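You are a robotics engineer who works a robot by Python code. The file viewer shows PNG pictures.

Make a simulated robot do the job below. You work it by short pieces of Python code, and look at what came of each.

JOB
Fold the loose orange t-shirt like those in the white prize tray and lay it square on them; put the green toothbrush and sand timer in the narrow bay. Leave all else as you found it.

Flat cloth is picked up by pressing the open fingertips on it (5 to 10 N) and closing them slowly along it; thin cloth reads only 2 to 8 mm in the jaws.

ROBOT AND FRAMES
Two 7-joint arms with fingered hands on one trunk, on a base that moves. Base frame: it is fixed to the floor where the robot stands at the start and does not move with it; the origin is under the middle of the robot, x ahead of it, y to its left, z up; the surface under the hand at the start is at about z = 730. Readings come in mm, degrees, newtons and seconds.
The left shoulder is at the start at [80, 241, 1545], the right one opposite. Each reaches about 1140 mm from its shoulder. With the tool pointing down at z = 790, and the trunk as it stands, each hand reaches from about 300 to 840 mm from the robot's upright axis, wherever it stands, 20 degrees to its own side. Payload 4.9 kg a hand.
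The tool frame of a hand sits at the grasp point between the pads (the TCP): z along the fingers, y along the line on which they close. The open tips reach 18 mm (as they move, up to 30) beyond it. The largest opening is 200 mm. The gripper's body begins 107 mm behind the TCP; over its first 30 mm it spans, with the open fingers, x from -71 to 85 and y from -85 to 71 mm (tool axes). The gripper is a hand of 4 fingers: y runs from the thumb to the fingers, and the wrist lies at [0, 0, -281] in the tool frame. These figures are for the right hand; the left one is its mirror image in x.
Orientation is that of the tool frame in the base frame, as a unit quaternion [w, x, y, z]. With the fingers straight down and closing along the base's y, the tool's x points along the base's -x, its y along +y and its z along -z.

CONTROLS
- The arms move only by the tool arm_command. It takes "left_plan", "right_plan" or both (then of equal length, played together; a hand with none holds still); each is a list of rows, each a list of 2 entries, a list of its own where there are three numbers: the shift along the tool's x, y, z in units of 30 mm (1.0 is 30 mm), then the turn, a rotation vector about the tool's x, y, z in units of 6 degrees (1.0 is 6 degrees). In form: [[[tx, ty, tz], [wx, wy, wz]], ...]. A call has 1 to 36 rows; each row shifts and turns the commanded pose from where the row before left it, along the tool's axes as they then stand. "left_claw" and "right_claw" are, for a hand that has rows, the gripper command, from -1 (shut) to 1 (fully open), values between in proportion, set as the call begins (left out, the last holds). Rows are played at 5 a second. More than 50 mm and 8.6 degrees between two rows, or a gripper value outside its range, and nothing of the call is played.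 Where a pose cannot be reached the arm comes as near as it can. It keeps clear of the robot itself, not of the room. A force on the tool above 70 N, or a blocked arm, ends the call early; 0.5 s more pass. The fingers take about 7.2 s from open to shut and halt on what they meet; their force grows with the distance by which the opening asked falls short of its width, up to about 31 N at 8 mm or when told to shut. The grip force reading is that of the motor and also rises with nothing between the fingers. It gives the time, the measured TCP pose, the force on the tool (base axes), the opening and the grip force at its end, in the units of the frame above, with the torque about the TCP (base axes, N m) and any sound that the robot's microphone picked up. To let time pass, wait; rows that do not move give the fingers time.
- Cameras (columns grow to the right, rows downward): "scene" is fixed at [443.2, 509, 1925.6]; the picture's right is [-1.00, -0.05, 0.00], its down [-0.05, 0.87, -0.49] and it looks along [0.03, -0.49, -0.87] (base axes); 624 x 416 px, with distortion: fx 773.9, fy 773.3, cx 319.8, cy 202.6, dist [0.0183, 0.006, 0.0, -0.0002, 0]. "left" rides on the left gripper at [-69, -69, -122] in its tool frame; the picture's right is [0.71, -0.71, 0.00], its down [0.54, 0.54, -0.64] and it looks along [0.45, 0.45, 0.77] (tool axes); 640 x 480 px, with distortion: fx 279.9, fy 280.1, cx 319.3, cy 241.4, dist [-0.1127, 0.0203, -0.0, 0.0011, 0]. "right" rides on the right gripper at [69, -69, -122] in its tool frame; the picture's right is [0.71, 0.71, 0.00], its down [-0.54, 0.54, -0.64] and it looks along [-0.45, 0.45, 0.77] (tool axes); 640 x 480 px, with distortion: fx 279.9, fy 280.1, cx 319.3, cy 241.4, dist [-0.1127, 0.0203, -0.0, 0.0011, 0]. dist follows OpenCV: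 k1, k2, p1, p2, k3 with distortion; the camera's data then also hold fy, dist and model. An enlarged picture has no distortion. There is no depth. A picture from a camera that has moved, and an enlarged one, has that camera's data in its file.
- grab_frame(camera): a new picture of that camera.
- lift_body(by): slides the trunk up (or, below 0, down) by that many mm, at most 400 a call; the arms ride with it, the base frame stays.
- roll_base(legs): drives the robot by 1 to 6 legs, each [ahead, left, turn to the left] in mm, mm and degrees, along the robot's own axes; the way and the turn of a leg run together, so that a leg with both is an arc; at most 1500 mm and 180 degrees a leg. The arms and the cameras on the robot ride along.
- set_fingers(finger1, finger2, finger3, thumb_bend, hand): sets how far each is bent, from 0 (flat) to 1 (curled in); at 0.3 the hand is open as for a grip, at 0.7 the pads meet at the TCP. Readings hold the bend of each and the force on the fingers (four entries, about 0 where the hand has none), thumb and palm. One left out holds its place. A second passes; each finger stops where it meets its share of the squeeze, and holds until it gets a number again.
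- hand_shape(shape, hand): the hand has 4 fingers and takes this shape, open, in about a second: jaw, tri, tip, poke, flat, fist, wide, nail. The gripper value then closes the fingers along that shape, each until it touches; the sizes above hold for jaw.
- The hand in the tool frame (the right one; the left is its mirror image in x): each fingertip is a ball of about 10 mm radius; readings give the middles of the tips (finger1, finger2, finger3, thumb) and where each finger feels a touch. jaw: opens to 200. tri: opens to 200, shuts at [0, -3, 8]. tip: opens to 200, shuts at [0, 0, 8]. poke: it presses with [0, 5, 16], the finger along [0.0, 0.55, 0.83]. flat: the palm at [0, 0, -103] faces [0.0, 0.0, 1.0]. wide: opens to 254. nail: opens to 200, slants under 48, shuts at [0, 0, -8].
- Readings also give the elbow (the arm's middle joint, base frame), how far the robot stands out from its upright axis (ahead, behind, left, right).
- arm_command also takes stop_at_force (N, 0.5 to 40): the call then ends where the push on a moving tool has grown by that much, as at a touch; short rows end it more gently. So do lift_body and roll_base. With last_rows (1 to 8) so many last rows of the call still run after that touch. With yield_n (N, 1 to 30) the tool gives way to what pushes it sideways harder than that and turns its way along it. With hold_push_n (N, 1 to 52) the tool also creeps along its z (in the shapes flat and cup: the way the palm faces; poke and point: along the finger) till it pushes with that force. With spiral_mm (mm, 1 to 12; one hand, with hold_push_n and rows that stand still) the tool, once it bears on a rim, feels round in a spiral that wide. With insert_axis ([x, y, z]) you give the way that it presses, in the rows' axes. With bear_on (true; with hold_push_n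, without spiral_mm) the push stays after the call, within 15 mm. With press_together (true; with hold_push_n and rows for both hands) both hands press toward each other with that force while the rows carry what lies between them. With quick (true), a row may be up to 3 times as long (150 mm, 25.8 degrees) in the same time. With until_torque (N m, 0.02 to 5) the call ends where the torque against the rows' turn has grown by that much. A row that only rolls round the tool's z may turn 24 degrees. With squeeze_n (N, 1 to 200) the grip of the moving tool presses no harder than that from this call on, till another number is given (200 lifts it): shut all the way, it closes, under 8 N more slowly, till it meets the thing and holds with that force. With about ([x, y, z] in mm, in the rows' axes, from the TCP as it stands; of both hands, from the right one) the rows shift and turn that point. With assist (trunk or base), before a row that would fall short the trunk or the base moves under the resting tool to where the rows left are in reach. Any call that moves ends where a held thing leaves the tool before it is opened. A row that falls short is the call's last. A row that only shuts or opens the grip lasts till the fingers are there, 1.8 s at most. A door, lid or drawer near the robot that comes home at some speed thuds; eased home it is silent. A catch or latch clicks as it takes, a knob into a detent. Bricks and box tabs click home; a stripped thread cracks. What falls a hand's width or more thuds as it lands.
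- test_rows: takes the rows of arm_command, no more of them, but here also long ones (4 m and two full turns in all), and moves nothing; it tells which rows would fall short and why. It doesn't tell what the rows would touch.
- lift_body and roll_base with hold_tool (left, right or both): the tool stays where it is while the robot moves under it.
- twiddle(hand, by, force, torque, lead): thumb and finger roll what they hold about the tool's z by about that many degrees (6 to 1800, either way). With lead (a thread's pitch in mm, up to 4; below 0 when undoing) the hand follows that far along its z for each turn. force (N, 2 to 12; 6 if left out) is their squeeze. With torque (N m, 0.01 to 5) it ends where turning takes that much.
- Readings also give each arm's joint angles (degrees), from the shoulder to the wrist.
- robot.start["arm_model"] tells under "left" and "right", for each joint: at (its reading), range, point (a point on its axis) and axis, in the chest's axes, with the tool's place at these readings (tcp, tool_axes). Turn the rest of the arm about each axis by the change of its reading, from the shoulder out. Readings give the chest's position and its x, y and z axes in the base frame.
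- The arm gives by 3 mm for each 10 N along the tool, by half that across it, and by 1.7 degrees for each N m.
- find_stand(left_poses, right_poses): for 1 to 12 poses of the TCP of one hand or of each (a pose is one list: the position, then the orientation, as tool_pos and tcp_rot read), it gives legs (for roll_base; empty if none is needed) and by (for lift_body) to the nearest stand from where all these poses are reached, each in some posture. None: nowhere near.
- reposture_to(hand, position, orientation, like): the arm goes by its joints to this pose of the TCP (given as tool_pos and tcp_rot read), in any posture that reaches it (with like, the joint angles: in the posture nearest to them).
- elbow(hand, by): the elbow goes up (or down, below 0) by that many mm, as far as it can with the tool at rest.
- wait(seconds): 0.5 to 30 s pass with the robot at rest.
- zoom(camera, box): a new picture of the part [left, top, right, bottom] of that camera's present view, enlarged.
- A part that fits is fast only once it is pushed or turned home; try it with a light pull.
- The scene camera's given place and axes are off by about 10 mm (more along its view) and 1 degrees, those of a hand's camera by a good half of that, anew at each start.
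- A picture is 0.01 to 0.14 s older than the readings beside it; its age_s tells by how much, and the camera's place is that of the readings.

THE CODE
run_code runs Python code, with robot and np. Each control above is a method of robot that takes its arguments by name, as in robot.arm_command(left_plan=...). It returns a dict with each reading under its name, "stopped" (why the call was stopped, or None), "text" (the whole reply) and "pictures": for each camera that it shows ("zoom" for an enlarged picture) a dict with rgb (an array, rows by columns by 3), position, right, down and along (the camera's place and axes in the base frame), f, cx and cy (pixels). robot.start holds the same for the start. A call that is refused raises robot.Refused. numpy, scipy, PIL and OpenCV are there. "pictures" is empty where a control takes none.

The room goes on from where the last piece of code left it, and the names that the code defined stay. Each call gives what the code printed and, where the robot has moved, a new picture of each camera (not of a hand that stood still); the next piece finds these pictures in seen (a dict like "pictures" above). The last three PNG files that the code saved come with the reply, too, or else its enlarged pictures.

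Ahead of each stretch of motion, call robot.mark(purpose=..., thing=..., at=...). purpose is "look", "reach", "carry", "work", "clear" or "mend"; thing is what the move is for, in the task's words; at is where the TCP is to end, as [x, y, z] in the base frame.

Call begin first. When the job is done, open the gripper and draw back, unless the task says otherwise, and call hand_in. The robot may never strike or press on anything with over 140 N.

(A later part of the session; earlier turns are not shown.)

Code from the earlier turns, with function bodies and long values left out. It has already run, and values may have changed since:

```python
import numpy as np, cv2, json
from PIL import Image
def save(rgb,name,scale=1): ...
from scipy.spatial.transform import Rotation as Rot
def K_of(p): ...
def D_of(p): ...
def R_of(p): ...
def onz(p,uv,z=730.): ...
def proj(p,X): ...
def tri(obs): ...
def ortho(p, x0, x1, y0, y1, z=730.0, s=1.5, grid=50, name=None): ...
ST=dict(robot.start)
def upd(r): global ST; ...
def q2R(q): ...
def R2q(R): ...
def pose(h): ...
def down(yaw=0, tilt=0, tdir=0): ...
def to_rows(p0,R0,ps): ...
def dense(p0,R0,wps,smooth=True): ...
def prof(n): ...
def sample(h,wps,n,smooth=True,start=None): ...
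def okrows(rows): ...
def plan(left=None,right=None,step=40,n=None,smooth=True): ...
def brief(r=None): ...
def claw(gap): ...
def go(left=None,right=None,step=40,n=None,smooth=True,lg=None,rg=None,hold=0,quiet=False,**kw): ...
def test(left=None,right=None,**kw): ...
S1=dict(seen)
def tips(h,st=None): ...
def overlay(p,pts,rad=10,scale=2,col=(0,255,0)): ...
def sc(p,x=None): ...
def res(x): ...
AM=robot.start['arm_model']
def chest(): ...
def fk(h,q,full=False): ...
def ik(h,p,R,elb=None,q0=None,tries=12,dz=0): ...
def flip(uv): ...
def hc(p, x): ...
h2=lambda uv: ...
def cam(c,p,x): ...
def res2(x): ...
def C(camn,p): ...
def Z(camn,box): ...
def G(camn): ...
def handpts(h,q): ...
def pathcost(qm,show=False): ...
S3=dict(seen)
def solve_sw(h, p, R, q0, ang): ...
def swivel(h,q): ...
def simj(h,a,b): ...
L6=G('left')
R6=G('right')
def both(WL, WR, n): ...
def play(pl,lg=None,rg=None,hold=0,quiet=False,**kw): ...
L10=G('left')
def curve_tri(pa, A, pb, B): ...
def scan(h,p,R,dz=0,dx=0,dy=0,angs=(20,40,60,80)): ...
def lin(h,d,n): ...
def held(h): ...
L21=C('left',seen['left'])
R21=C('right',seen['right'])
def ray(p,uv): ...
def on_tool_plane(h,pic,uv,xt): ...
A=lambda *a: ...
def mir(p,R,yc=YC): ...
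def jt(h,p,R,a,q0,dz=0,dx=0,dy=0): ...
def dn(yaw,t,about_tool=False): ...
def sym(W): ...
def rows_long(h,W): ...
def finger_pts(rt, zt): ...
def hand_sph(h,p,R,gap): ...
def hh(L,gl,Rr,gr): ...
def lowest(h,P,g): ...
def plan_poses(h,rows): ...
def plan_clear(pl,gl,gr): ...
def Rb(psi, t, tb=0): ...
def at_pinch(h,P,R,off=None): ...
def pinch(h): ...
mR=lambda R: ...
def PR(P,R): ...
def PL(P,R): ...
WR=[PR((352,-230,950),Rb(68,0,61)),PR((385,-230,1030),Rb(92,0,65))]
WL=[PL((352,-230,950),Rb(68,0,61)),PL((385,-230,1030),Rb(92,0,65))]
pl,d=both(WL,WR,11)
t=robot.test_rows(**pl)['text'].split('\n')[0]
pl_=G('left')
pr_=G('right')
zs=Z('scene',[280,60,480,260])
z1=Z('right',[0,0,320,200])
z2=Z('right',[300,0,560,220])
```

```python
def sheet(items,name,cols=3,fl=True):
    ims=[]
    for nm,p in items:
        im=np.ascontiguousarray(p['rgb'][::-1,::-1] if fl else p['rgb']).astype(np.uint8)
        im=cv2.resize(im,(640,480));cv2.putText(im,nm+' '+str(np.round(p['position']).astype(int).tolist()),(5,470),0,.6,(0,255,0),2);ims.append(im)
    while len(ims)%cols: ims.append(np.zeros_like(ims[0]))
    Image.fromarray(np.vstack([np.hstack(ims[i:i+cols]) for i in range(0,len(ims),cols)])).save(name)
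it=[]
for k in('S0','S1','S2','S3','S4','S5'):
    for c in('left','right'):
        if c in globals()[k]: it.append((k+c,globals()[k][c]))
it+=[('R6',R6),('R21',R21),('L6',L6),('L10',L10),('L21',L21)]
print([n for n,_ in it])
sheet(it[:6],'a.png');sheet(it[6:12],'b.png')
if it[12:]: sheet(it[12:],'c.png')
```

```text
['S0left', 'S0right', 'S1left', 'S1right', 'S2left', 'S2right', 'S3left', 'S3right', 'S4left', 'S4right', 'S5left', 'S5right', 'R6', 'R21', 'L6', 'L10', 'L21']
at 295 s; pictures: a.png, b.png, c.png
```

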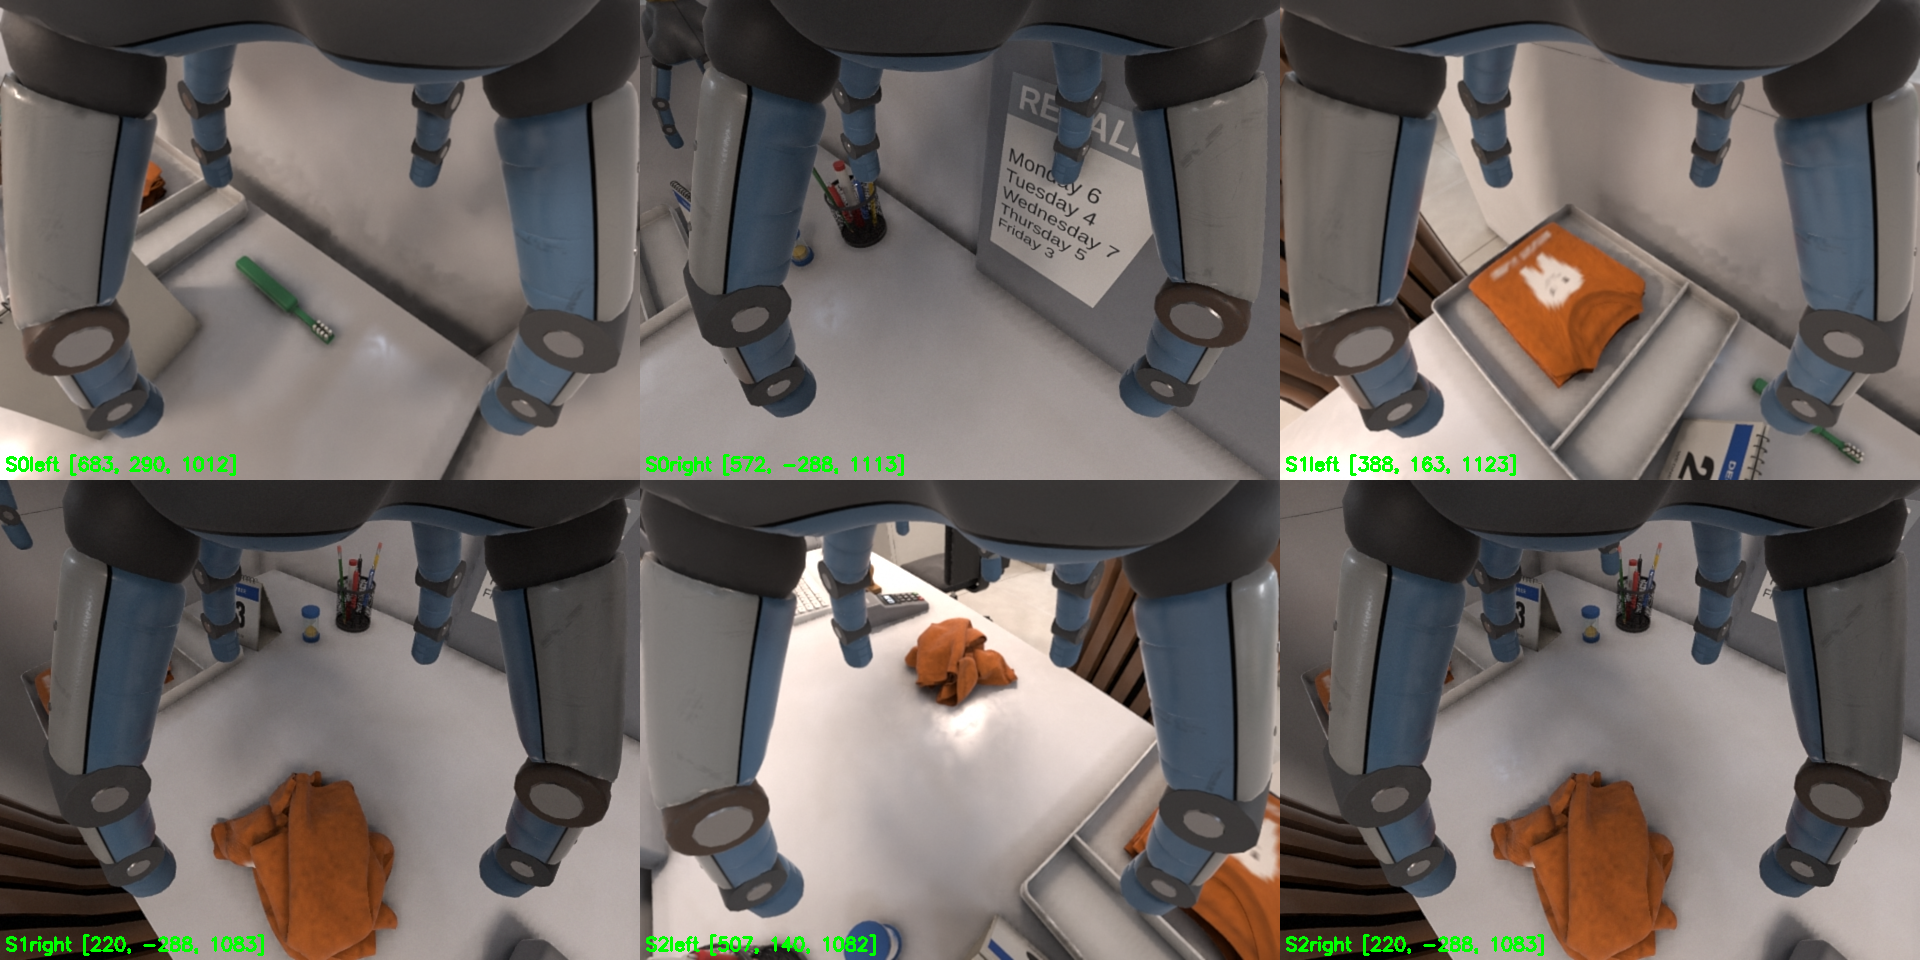

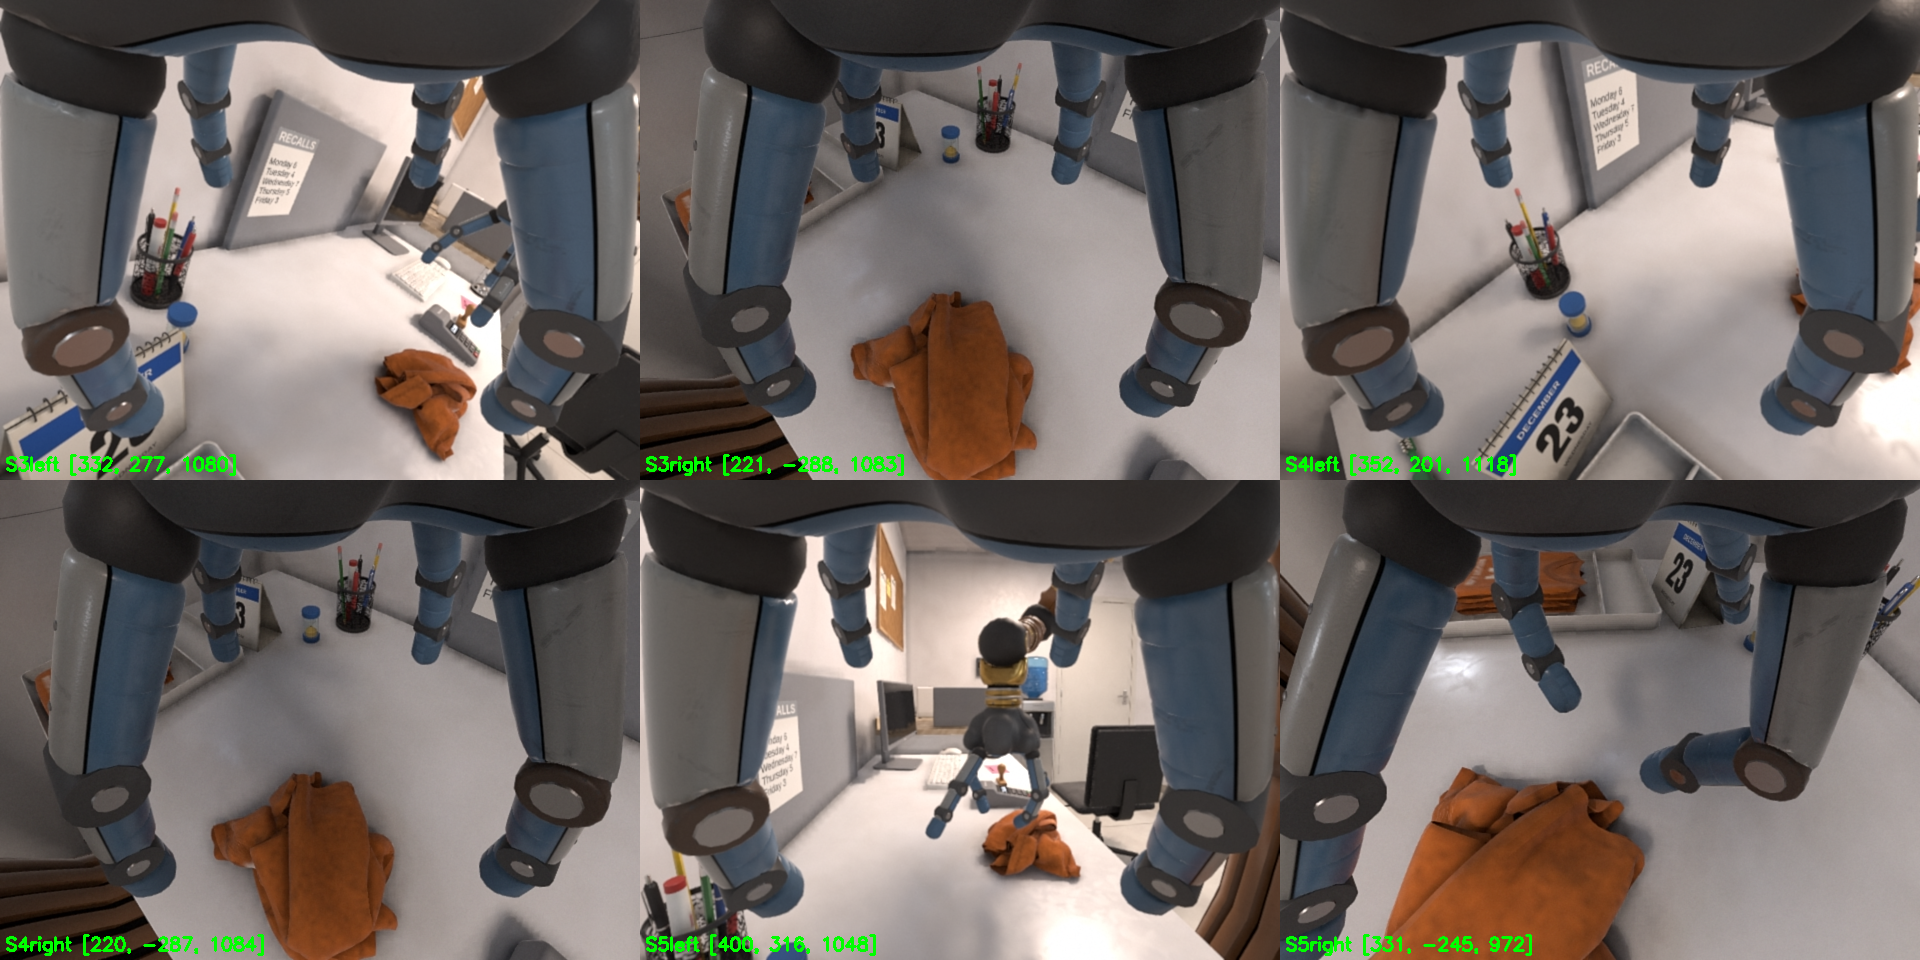

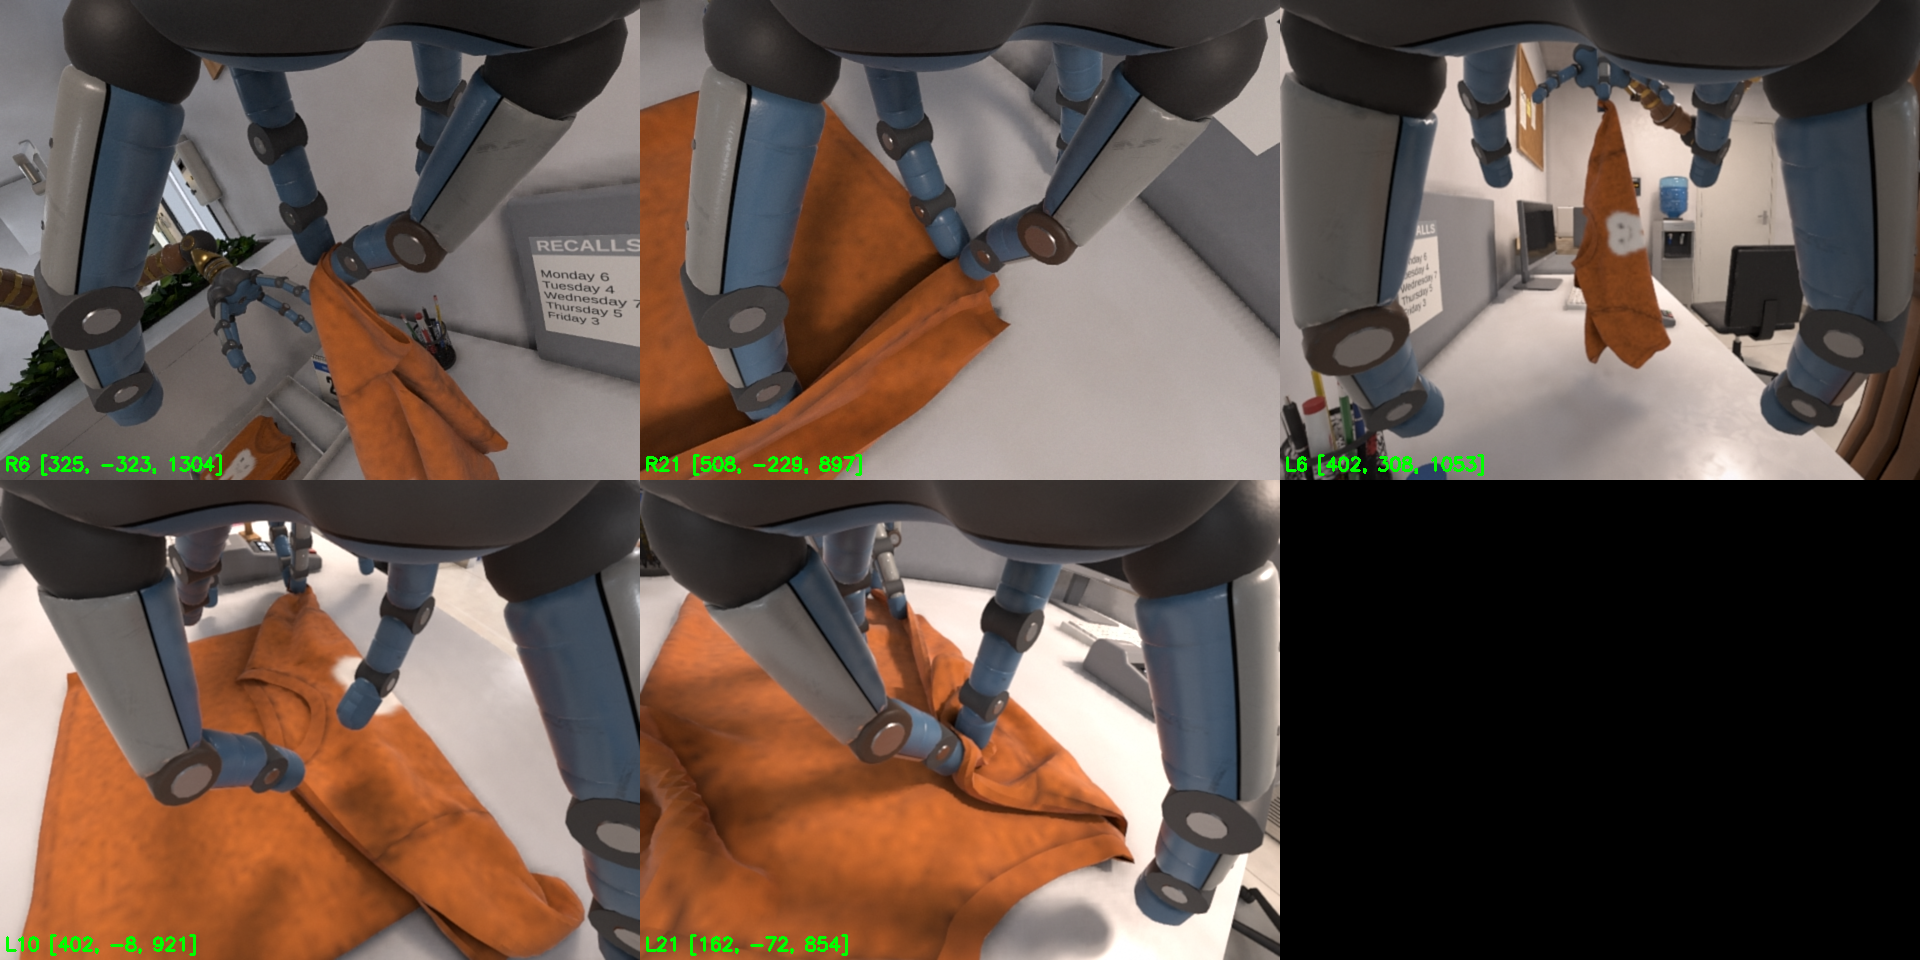

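```python
def raw_or_cal(c,p):
    return p if p.get('cal') else p
print(list(R6.keys()),list(S1['left'].keys()))
def gam(rgb,g=.7): return (255*(np.asarray(rgb)/255.)**g).astype(np.uint8)
save(gam(R6['rgb'][::-1,::-1]),'a.png',2)
save(S1['left']['rgb'][::-1,::-1],'b.png',2)
save(gam(pr_['rgb'][::-1,::-1]),'c.png',2)
```

```text
['position', 'right', 'down', 'along', 'f', 'cx', 'cy', 'fy', 'dist', 'model', 'age_s', 'rgb'] ['position', 'right', 'down', 'along', 'f', 'cx', 'cy', 'fy', 'dist', 'model', 'age_s', 'rgb']
at 295 s; pictures: a.png, b.png, c.png
```

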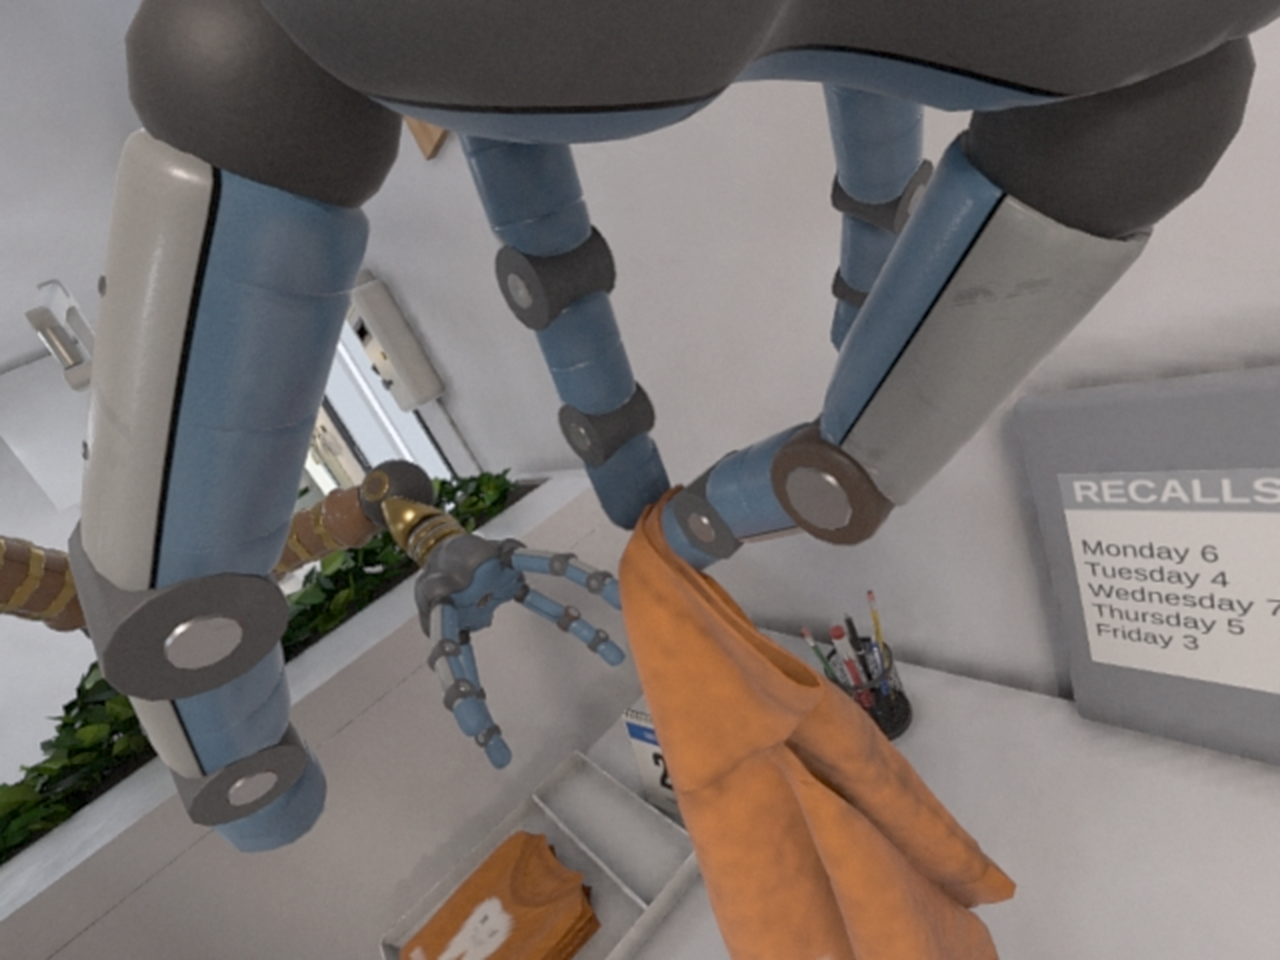

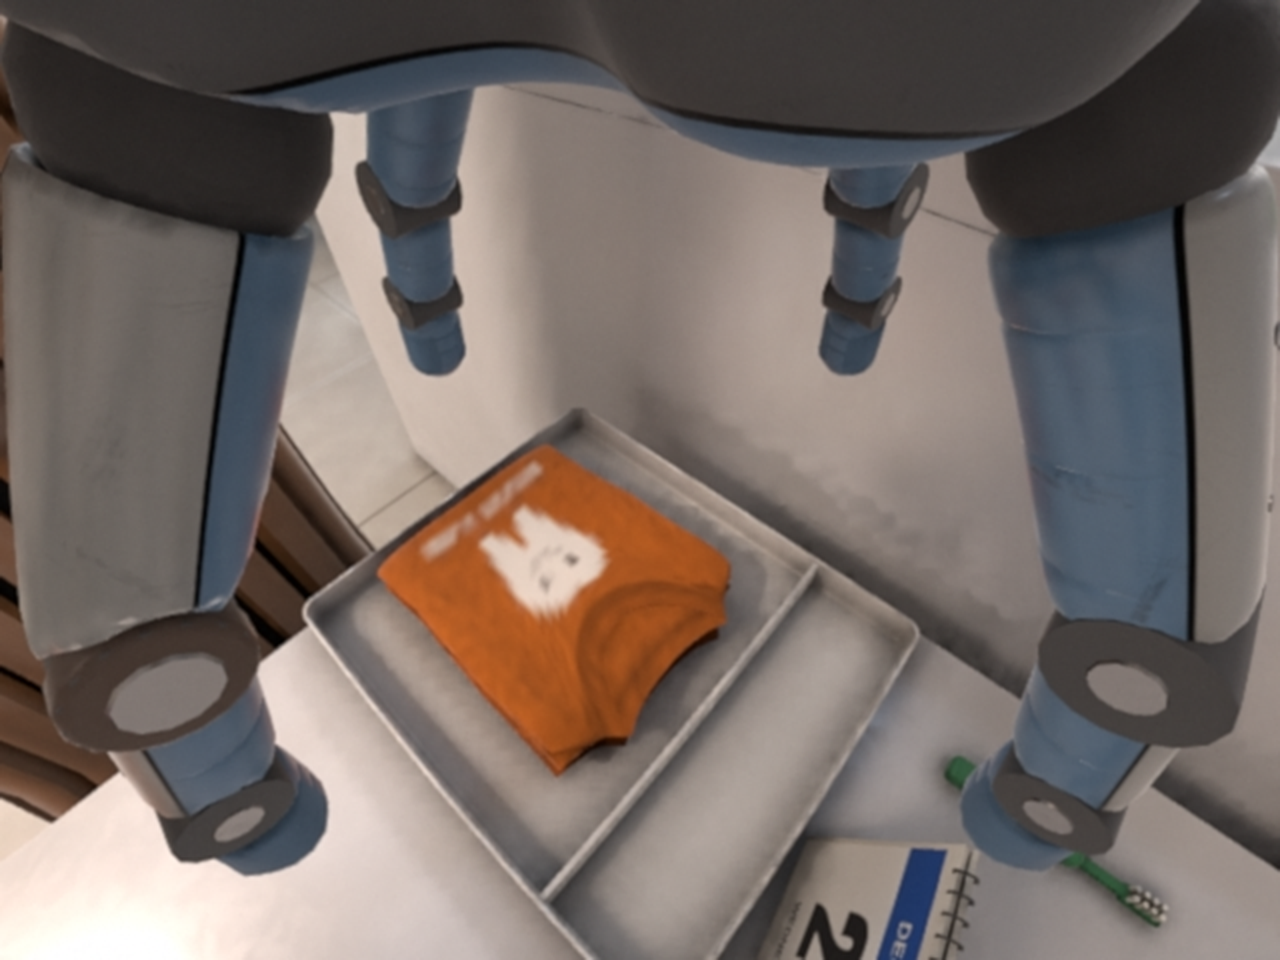

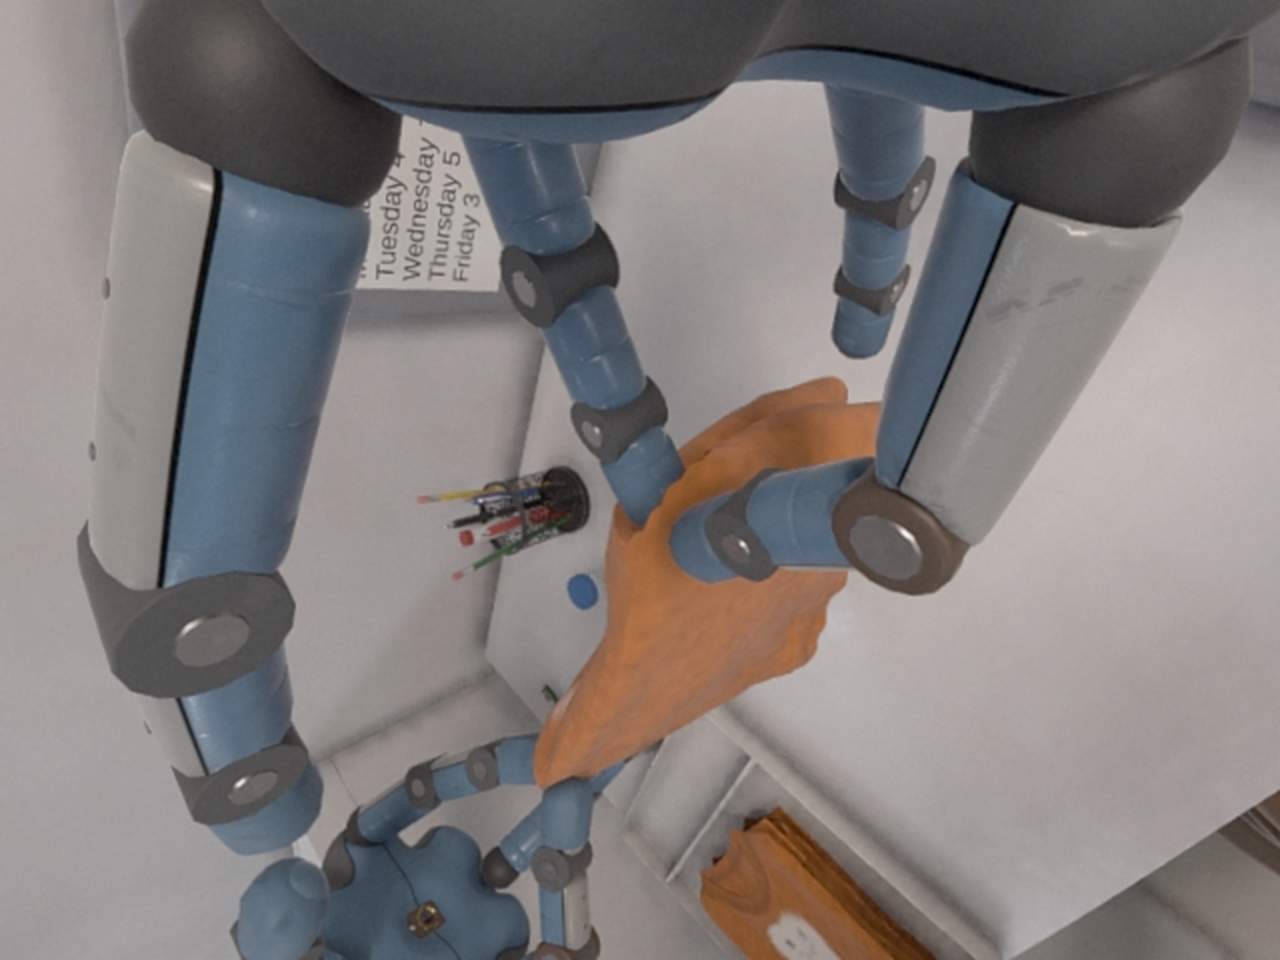

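```python
S1L=C('left',S1['left'])
print('foot S1L',onz(S1L,[flip((412,440)),flip((450,480))],0).round())
print('foot now',onz(pr_,[flip((1130,885)),flip((1245,955))],0).round())
def plane_of(p,uv1,uv2):
    n=np.cross(ray(p,uv1)[0],ray(p,uv2)[0]);n/=np.linalg.norm(n);return n,n@np.array(p['position'])
# seam line
n1,d1=plane_of(S1L,flip((520,90)),flip((985,232)));n2,d2=plane_of(R6,flip((52,958)),flip((410,640)))
for x in(-300,0,300,600):
    print('seam',x,np.linalg.solve([n1[1:],n2[1:]],[d1-n1[0]*x,d2-n2[0]*x]).round())
def on_wall(p,uv,y0,k=0.065):
    # wall: y = y0 + k*x
    o=np.array(p['position']);d=ray(p,uv)[0];t=(y0+k*o[0]-o[1])/(d[1]-k*d[0]);return (o+t*d).round()
for y0 in(460,480,500):
    print(y0,'top edge',[on_wall(R6,flip(u),y0) for u in((0,920),(300,700),(585,490))],'end',[on_wall(S1L,flip(u),y0) for u in((412,440),(318,220))],'corner now',[on_wall(pr_,flip(u),y0) for u in((490,675),(330,765))])
print('table edge',onz(S1L,[flip((920,640)),flip((1275,878))],731).round(),onz(pr_,flip((487,660)),731).round())
```

```text
foot S1L [[-805.  471.    0.]
 [-605.  468.    0.]]
foot now [[-318.  505.    0.]
 [-483.  462.    0.]]
seam -300 [460. 983.]
seam 0 [ 154. 1115.]
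seam 300 [-153. 1246.]
seam 600 [-459. 1378.]
460 top edge [array([-169.,  449., 1070.]), array([ 171.,  471., 1068.]), array([ 667.,  503., 1067.])] end [array([-608.,  420.,  186.]), array([-614.,  420.,  716.])] corner now [array([754., 509., 714.]), array([740., 508., 991.])]
480 top edge [array([-182.,  468., 1064.]), array([ 167.,  491., 1062.]), array([ 676.,  524., 1061.])] end [array([-671.,  436.,  127.]), array([-676.,  436.,  690.])] corner now [array([765., 530., 703.]), array([750., 529., 987.])]
500 top edge [array([-194.,  487., 1058.]), array([ 164.,  511., 1056.]), array([ 685.,  544., 1055.])] end [array([-733.,  452.,   68.]), array([-739.,  452.,  665.])] corner now [array([776., 550., 692.]), array([761., 549., 983.])]
table edge [[419. 432. 731.]
 [675. 447. 731.]] [[752. 455. 731.]]
at 295 s; pictures: none, as the robot has not moved
```

```python
S3R=C('right',S3['right'])
save(gam(S3R['rgb'][::-1,::-1],.55)[0:260,0:320],'a.png',4)
zz=Z('right',[400,0,560,130]);save(gam(zz['rgb'][::-1,::-1]),'b.png',1.6)
for y0 in(440,470,500,530,560):
    print(y0,'S1L',[on_wall(S1L,flip(u),y0)[[0,2]] for u in((520,90),(640,120),(930,210),(985,232))],'R6',[on_wall(R6,flip(u),y0)[[0,2]] for u in((52,958),(180,848),(410,640))],'now',[on_wall(pr_,flip(u),y0)[[0,2]] for u in((331,763),(352,797))])
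def wall_ortho(p,y0,x0=-900,x1=900,z0=500,z1=1500,s=.7,k=.063):
    xs=x0+(np.arange(int((x1-x0)*s))+.5)/s;zs=z1-(np.arange(int((z1-z0)*s))+.5)/s
    X,Zg=np.meshgrid(xs,zs);P=np.stack([X,y0+k*X,Zg],-1).reshape(-1,3)
    c=(P-np.array(p['position']))@R_of(p).T;ok=(c[:,2]>1)&(np.hypot(c[:,0],c[:,1])<2.1*c[:,2])
    uv=np.full((len(P),2),-9.);uv[ok]=proj(p,P[ok])
    im=cv2.remap(np.ascontiguousarray(p['rgb']).astype(np.uint8),uv[:,0].reshape(X.shape).astype(np.float32),uv[:,1].reshape(X.shape).astype(np.float32),cv2.INTER_CUBIC)
    for z in range(z0,z1,100): r=int((z1-z)*s);cv2.line(im,(0,r),(im.shape[1],r),(0,160,160),1);cv2.putText(im,str(z),(2,r-2),0,.45,(255,255,0),1)
    for x in range(x0,x1,100): r=int((x-x0)*s);cv2.line(im,(r,0),(r,im.shape[0]),(0,160,160),1);cv2.putText(im,str(x),(r+2,12),0,.45,(255,255,0),1)
    return im
Image.fromarray(gam(wall_ortho(R6,500))).save('c.png')
```

```text
440 S1L [array([ -12., 1001.]), array([ 106., 1003.]), array([ 296., 1004.]), array([ 324., 1004.])] R6 [array([-157., 1008.]), array([ -19., 1017.]), array([ 321., 1050.])] now [array([731., 993.]), array([671., 991.])]
470 S1L [array([-51., 989.]), array([ 78., 991.]), array([287., 992.]), array([318., 992.])] R6 [array([-176.,  997.]), array([ -33., 1007.]), array([ 320., 1040.])] now [array([747., 987.]), array([685., 984.])]
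500 S1L [array([-91., 977.]), array([ 50., 979.]), array([278., 981.]), array([313., 980.])] R6 [array([-194.,  986.]), array([-46., 996.]), array([ 320., 1030.])] now [array([763., 981.]), array([698., 978.])]
530 S1L [array([-130.,  965.]), array([ 23., 966.]), array([270., 969.]), array([307., 968.])] R6 [array([-213.,  975.]), array([-59., 985.]), array([ 320., 1020.])] now [array([779., 975.]), array([712., 972.])]
560 S1L [array([-170.,  952.]), array([ -5., 954.]), array([261., 957.]), array([301., 956.])] R6 [array([-231.,  963.]), array([-72., 974.]), array([ 320., 1011.])] now [array([794., 969.]), array([725., 966.])]
at 295 s; pictures: a.png, b.png, c.png
```

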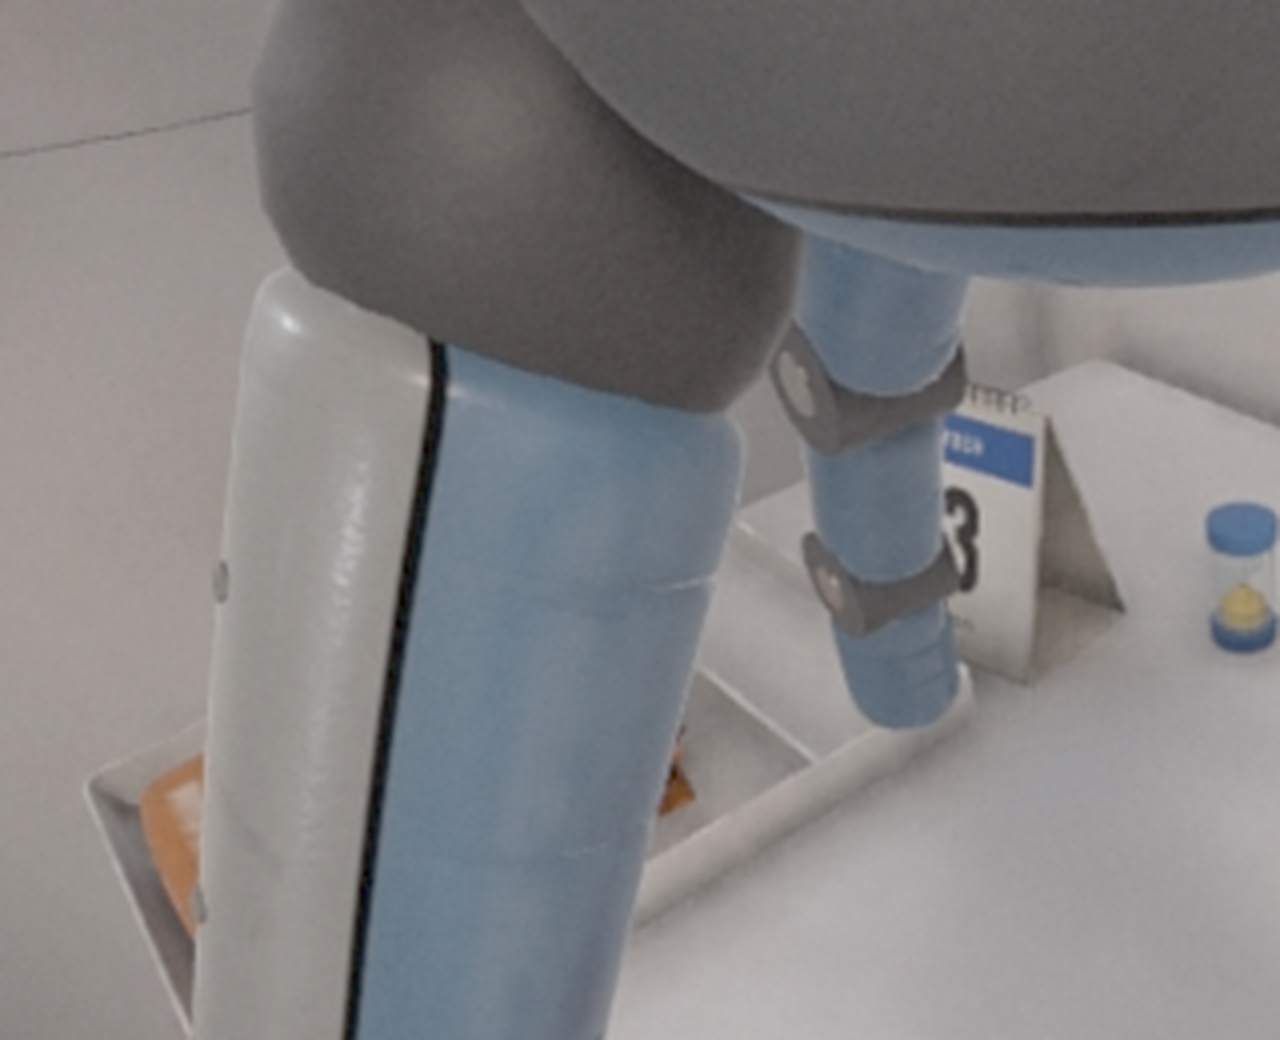

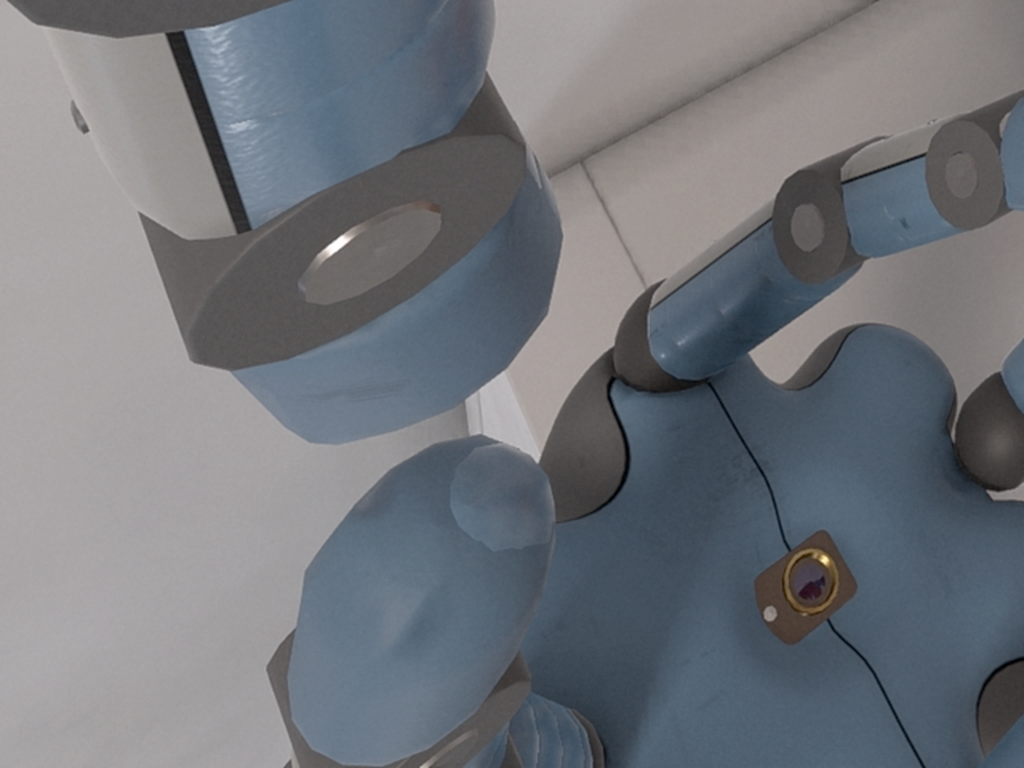

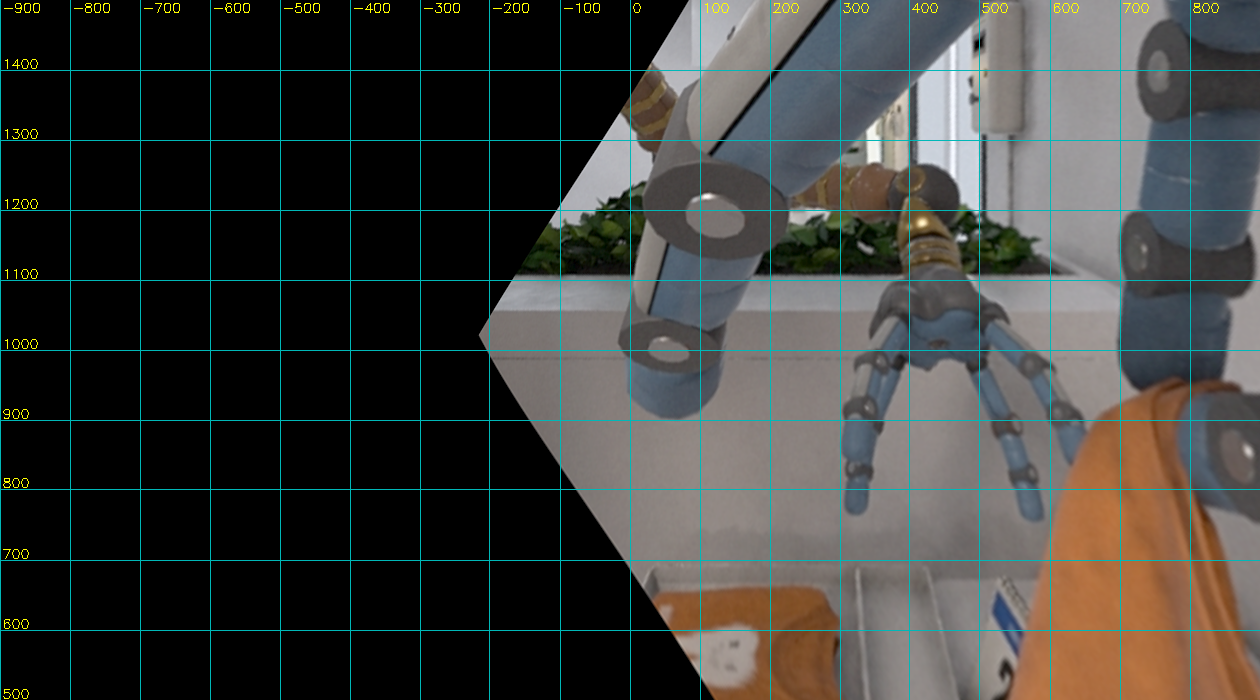

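```python
def to_cur(p,R,stand,dz=0):
    x0,y0,h0=ST['robot x, y, heading'];x,y,hd=stand
    Rz=Rot.from_euler('z',h0-hd,degrees=True)
    return Rz.apply(np.array(p,float)-[x,y,dz])+[x0,y0,0],Rz*R
def from_cur(p,stand,dz=0):
    x0,y0,h0=ST['robot x, y, heading'];x,y,hd=stand
    return Rot.from_euler('z',hd-h0,degrees=True).apply(np.array(p,float)-[x0,y0,0])+[x,y,dz]
def evalp(h,p,R,stand,dz=0,angs=(20,45,70)):
    lo,hi=np.array(AM[h]['range']).T;o=[]
    pc,Rc=to_cur(p,R,stand,dz)
    for a in angs:
        q,e=solve_sw(h,pc,Rc,np.array([50,50,-105,100,55,-70,0.]),a)
        m=np.minimum(q-lo,hi-q)
        el=from_cur(fk(h,q,True)[2][3],stand,dz)
        o.append((a,int(m.min()) if e<2 else -99,int(m.argmin())+1,el.round().astype(int).tolist()))
    return o
print(swivel('left',np.array(ST['left_joint angles'])),swivel('right',np.array(ST['right_joint angles'])),fk('left',np.array(ST['left_joint angles']),True)[2][3])
RLs=mR(Rb(155,0,10));RRs=Rb(155,0,22)
Z4=Rot.from_euler('z',4,degrees=True)
for stand in[(-207,-148,0),(-207,-148,25),(-260,-100,25),(-280,-50,20),(-280,-50,0),(-300,-100,10),(-250,-148,35)]:
    print(stand)
    for pL,pR in(((315,350,1020),(325,190,1020)),((110,338,795),(120,178,795))):
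        print('  L',evalp('left',pL,Z4*RLs,stand));print('  R',evalp('right',pR,Z4*RRs,stand))
```

```text
61.03201766671971 54.39401126477556 [  31.24510711  398.32786011 1155.12908549]
(-207, -148, 0)
  L [(20, -15, 6, [-19, 305, 1063]), (45, 1, 6, [-71, 416, 1138]), (70, 16, 1, [-89, 498, 1254])]
  R [(20, 15, 6, [141, -243, 1115]), (45, 27, 6, [221, -300, 1175]), (70, 42, 6, [281, -326, 1269])]
  L [(20, -60, 1, [-228, 150, 1011]), (45, -34, 1, [-292, 271, 1067]), (70, -19, 1, [-300, 389, 1155])]
  R [(20, 36, 6, [17, -326, 1024]), (45, 45, 6, [126, -341, 1077]), (70, 41, 3, [212, -319, 1159])]
(-207, -148, 25)
  L [(20, -9, 6, [-45, 320, 1099]), (45, 4, 6, [-81, 421, 1165]), (70, 22, 6, [-92, 492, 1268])]
  R [(20, 9, 6, [192, -242, 1067]), (45, 22, 6, [294, -303, 1138]), (70, 40, 4, [372, -327, 1250])]
  L [(20, 5, 1, [-268, 219, 1011]), (45, 15, 1, [-305, 339, 1068]), (70, 25, 1, [-295, 445, 1158])]
  R [(20, 34, 6, [82, -337, 1010]), (45, 38, 3, [208, -334, 1065]), (70, 30, 3, [305, -289, 1152])]
(-260, -100, 25)
  L [(20, -6, 6, [-57, 349, 1113]), (45, 7, 6, [-82, 447, 1175]), (70, 23, 6, [-86, 515, 1273])]
  R [(20, 8, 6, [151, -221, 1068]), (45, 22, 6, [243, -295, 1139]), (70, 40, 6, [317, -328, 1251])]
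  L [(20, 9, 6, [-289, 277, 1013]), (45, 21, 6, [-308, 399, 1069]), (70, 33, 3, [-283, 499, 1159])]
  R [(20, 34, 6, [19, -325, 1009]), (45, 34, 3, [147, -341, 1065]), (70, 28, 3, [253, -310, 1151])]
(-280, -50, 20)
  L [(20, -6, 6, [-55, 382, 1103]), (45, 6, 6, [-73, 486, 1168]), (70, 24, 6, [-71, 557, 1270])]
  R [(20, 7, 6, [122, -204, 1070]), (45, 22, 6, [207, -285, 1141]), (70, 40, 6, [276, -325, 1251])]
  L [(20, 10, 1, [-298, 320, 1010]), (45, 22, 6, [-304, 448, 1068]), (70, 30, 3, [-266, 548, 1157])]
  R [(20, 30, 3, [-27, -309, 1009]), (45, 33, 3, [99, -341, 1064]), (70, 27, 3, [209, -322, 1151])]
(-280, -50, 0)
  L [(20, -12, 6, [-35, 377, 1070]), (45, 3, 6, [-62, 493, 1142]), (70, 22, 6, [-62, 575, 1257])]
  R [(20, 12, 6, [86, -202, 1110]), (45, 25, 6, [156, -274, 1171]), (70, 42, 6, [212, -312, 1267])]
  L [(20, -45, 1, [-288, 273, 1012]), (45, -17, 1, [-308, 409, 1068]), (70, -1, 1, [-275, 526, 1155])]
  R [(20, 33, 6, [-65, -293, 1016]), (45, 43, 6, [45, -333, 1070]), (70, 36, 3, [141, -329, 1155])]
(-300, -100, 10)
  L [(20, -8, 6, [-51, 350, 1101]), (45, 5, 6, [-79, 452, 1166]), (70, 23, 6, [-83, 524, 1269])]
  R [(20, 13, 6, [102, -216, 1112]), (45, 26, 6, [176, -284, 1172]), (70, 42, 6, [233, -318, 1268])]
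  L [(20, -5, 1, [-286, 266, 1011]), (45, 6, 1, [-308, 391, 1068]), (70, 16, 1, [-284, 496, 1157])]
  R [(20, 34, 6, [-39, -305, 1018]), (45, 44, 6, [71, -338, 1072]), (70, 38, 3, [165, -327, 1156])]
(-250, -148, 35)
  L [(20, -2, 6, [-64, 310, 1145]), (45, 9, 6, [-92, 394, 1199]), (70, 24, 6, [-100, 453, 1285])]
  R [(20, 7, 6, [178, -231, 1061]), (45, 22, 6, [278, -299, 1134]), (70, 37, 4, [357, -328, 1248])]
  L [(20, 10, 6, [-280, 244, 1022]), (45, 21, 6, [-307, 354, 1077]), (70, 36, 6, [-294, 445, 1163])]
  R [(20, 31, 3, [61, -334, 1009]), (45, 33, 3, [191, -337, 1064]), (70, 27, 3, [294, -295, 1151])]
at 295 s; pictures: none, as the robot has not moved
```

```python
for dz in(200,280):
  for stand in[(-207,-148,0),(-207,-148,25),(-230,-110,28),(-260,-80,25)]:
    print(dz,stand)
    for pL,pR in(((315,350,1020),(325,190,1020)),((110,338,795),(120,178,795))):
        print('  L',evalp('left',pL,Z4*RLs,stand,dz,(30,60,90)));print('  R',evalp('right',pR,Z4*RRs,stand,dz,(30,60,90)))
```

```text
200 (-207, -148, 0)
  L [(30, 11, 6, [-87, 297, 1246]), (60, 13, 1, [-101, 418, 1336]), (90, 20, 1, [-58, 495, 1458])]
  R [(30, 40, 6, [129, -276, 1293]), (60, 53, 6, [210, -303, 1361]), (90, 40, 3, [265, -286, 1453])]
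  L [(30, -46, 1, [-224, 180, 1215]), (60, -21, 1, [-249, 303, 1268]), (90, -2, 1, [-209, 412, 1340])]
  R [(30, 56, 4, [28, -287, 1236]), (60, 51, 3, [106, -276, 1278]), (90, 29, 3, [158, -231, 1336])]
200 (-207, -148, 25)
  L [(30, 16, 6, [-95, 319, 1275]), (60, 31, 6, [-99, 418, 1353]), (90, 37, 3, [-62, 476, 1460])]
  R [(30, 35, 6, [180, -300, 1250]), (60, 50, 6, [292, -324, 1335]), (90, 32, 3, [370, -292, 1450])]
  L [(30, 16, 1, [-254, 241, 1217]), (60, 27, 1, [-256, 351, 1270]), (90, 19, 3, [-204, 435, 1342])]
  R [(30, 47, 3, [100, -308, 1216]), (60, 33, 3, [202, -277, 1266]), (90, 18, 3, [264, -203, 1334])]
200 (-230, -110, 28)
  L [(30, 17, 6, [-99, 344, 1283]), (60, 32, 6, [-97, 439, 1358]), (90, 38, 3, [-58, 491, 1461])]
  R [(30, 34, 6, [156, -289, 1244]), (60, 48, 3, [273, -322, 1330]), (90, 31, 3, [358, -293, 1449])]
  L [(30, 29, 1, [-267, 281, 1218]), (60, 34, 3, [-257, 389, 1270]), (90, 19, 3, [-198, 465, 1342])]
  R [(30, 31, 3, [79, -307, 1214]), (60, 25, 3, [192, -280, 1264]), (90, 14, 3, [266, -203, 1333])]
200 (-260, -80, 25)
  L [(30, 18, 6, [-102, 366, 1284]), (60, 32, 6, [-94, 460, 1359]), (90, 39, 3, [-53, 508, 1461])]
  R [(30, 34, 6, [124, -272, 1247]), (60, 49, 6, [234, -315, 1333]), (90, 32, 3, [318, -293, 1450])]
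  L [(30, 30, 1, [-274, 312, 1217]), (60, 34, 3, [-256, 419, 1270]), (90, 19, 3, [-191, 490, 1342])]
  R [(30, 32, 3, [37, -300, 1214]), (60, 26, 3, [152, -285, 1264]), (90, 14, 3, [234, -217, 1333])]
280 (-207, -148, 0)
  L [(30, 16, 1, [-86, 281, 1319]), (60, 15, 1, [-92, 395, 1394]), (90, 23, 1, [-44, 471, 1497])]
  R [(30, 50, 6, [117, -258, 1371]), (60, 54, 4, [185, -276, 1422]), (90, 39, 3, [234, -258, 1492])]
  L [(30, -34, 1, [-185, 188, 1289]), (60, -14, 1, [-204, 289, 1328]), (90, 2, 1, [-170, 378, 1381])]
  R [(30, 27, 4, [13, -208, 1338]), (60, 27, 4, [45, -203, 1354]), (90, 27, 4, [67, -183, 1376])]
280 (-207, -148, 25)
  L [(30, 25, 6, [-89, 303, 1349]), (60, 38, 6, [-87, 392, 1412]), (90, 36, 3, [-47, 445, 1499])]
  R [(30, 45, 6, [166, -292, 1323]), (60, 50, 3, [270, -309, 1394]), (90, 30, 3, [345, -273, 1489])]
  L [(30, 35, 1, [-209, 240, 1297]), (60, 37, 1, [-209, 323, 1333]), (90, 21, 3, [-168, 388, 1382])]
  R [(30, 53, 4, [84, -262, 1296]), (60, 41, 3, [158, -237, 1329]), (90, 22, 3, [204, -181, 1374])]
280 (-230, -110, 28)
  L [(30, 27, 6, [-93, 328, 1357]), (60, 39, 6, [-85, 411, 1417]), (90, 37, 3, [-45, 457, 1500])]
  R [(30, 43, 6, [142, -282, 1317]), (60, 46, 3, [252, -307, 1389]), (90, 28, 3, [336, -274, 1488])]
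  L [(30, 48, 1, [-222, 274, 1298]), (60, 42, 3, [-213, 355, 1334]), (90, 23, 3, [-167, 413, 1382])]
  R [(30, 47, 3, [68, -263, 1291]), (60, 32, 3, [155, -240, 1326]), (90, 17, 3, [213, -179, 1373])]
280 (-260, -80, 25)
  L [(30, 28, 6, [-95, 349, 1359]), (60, 40, 6, [-84, 430, 1418]), (90, 37, 3, [-42, 474, 1500])]
  R [(30, 43, 6, [111, -264, 1321]), (60, 48, 3, [214, -297, 1392]), (90, 29, 3, [297, -272, 1489])]
  L [(30, 48, 1, [-230, 301, 1298]), (60, 41, 3, [-215, 382, 1334]), (90, 22, 3, [-163, 436, 1382])]
  R [(30, 48, 3, [31, -255, 1291]), (60, 32, 3, [120, -241, 1326]), (90, 17, 3, [183, -187, 1373])]
at 295 s; pictures: none, as the robot has not moved
```

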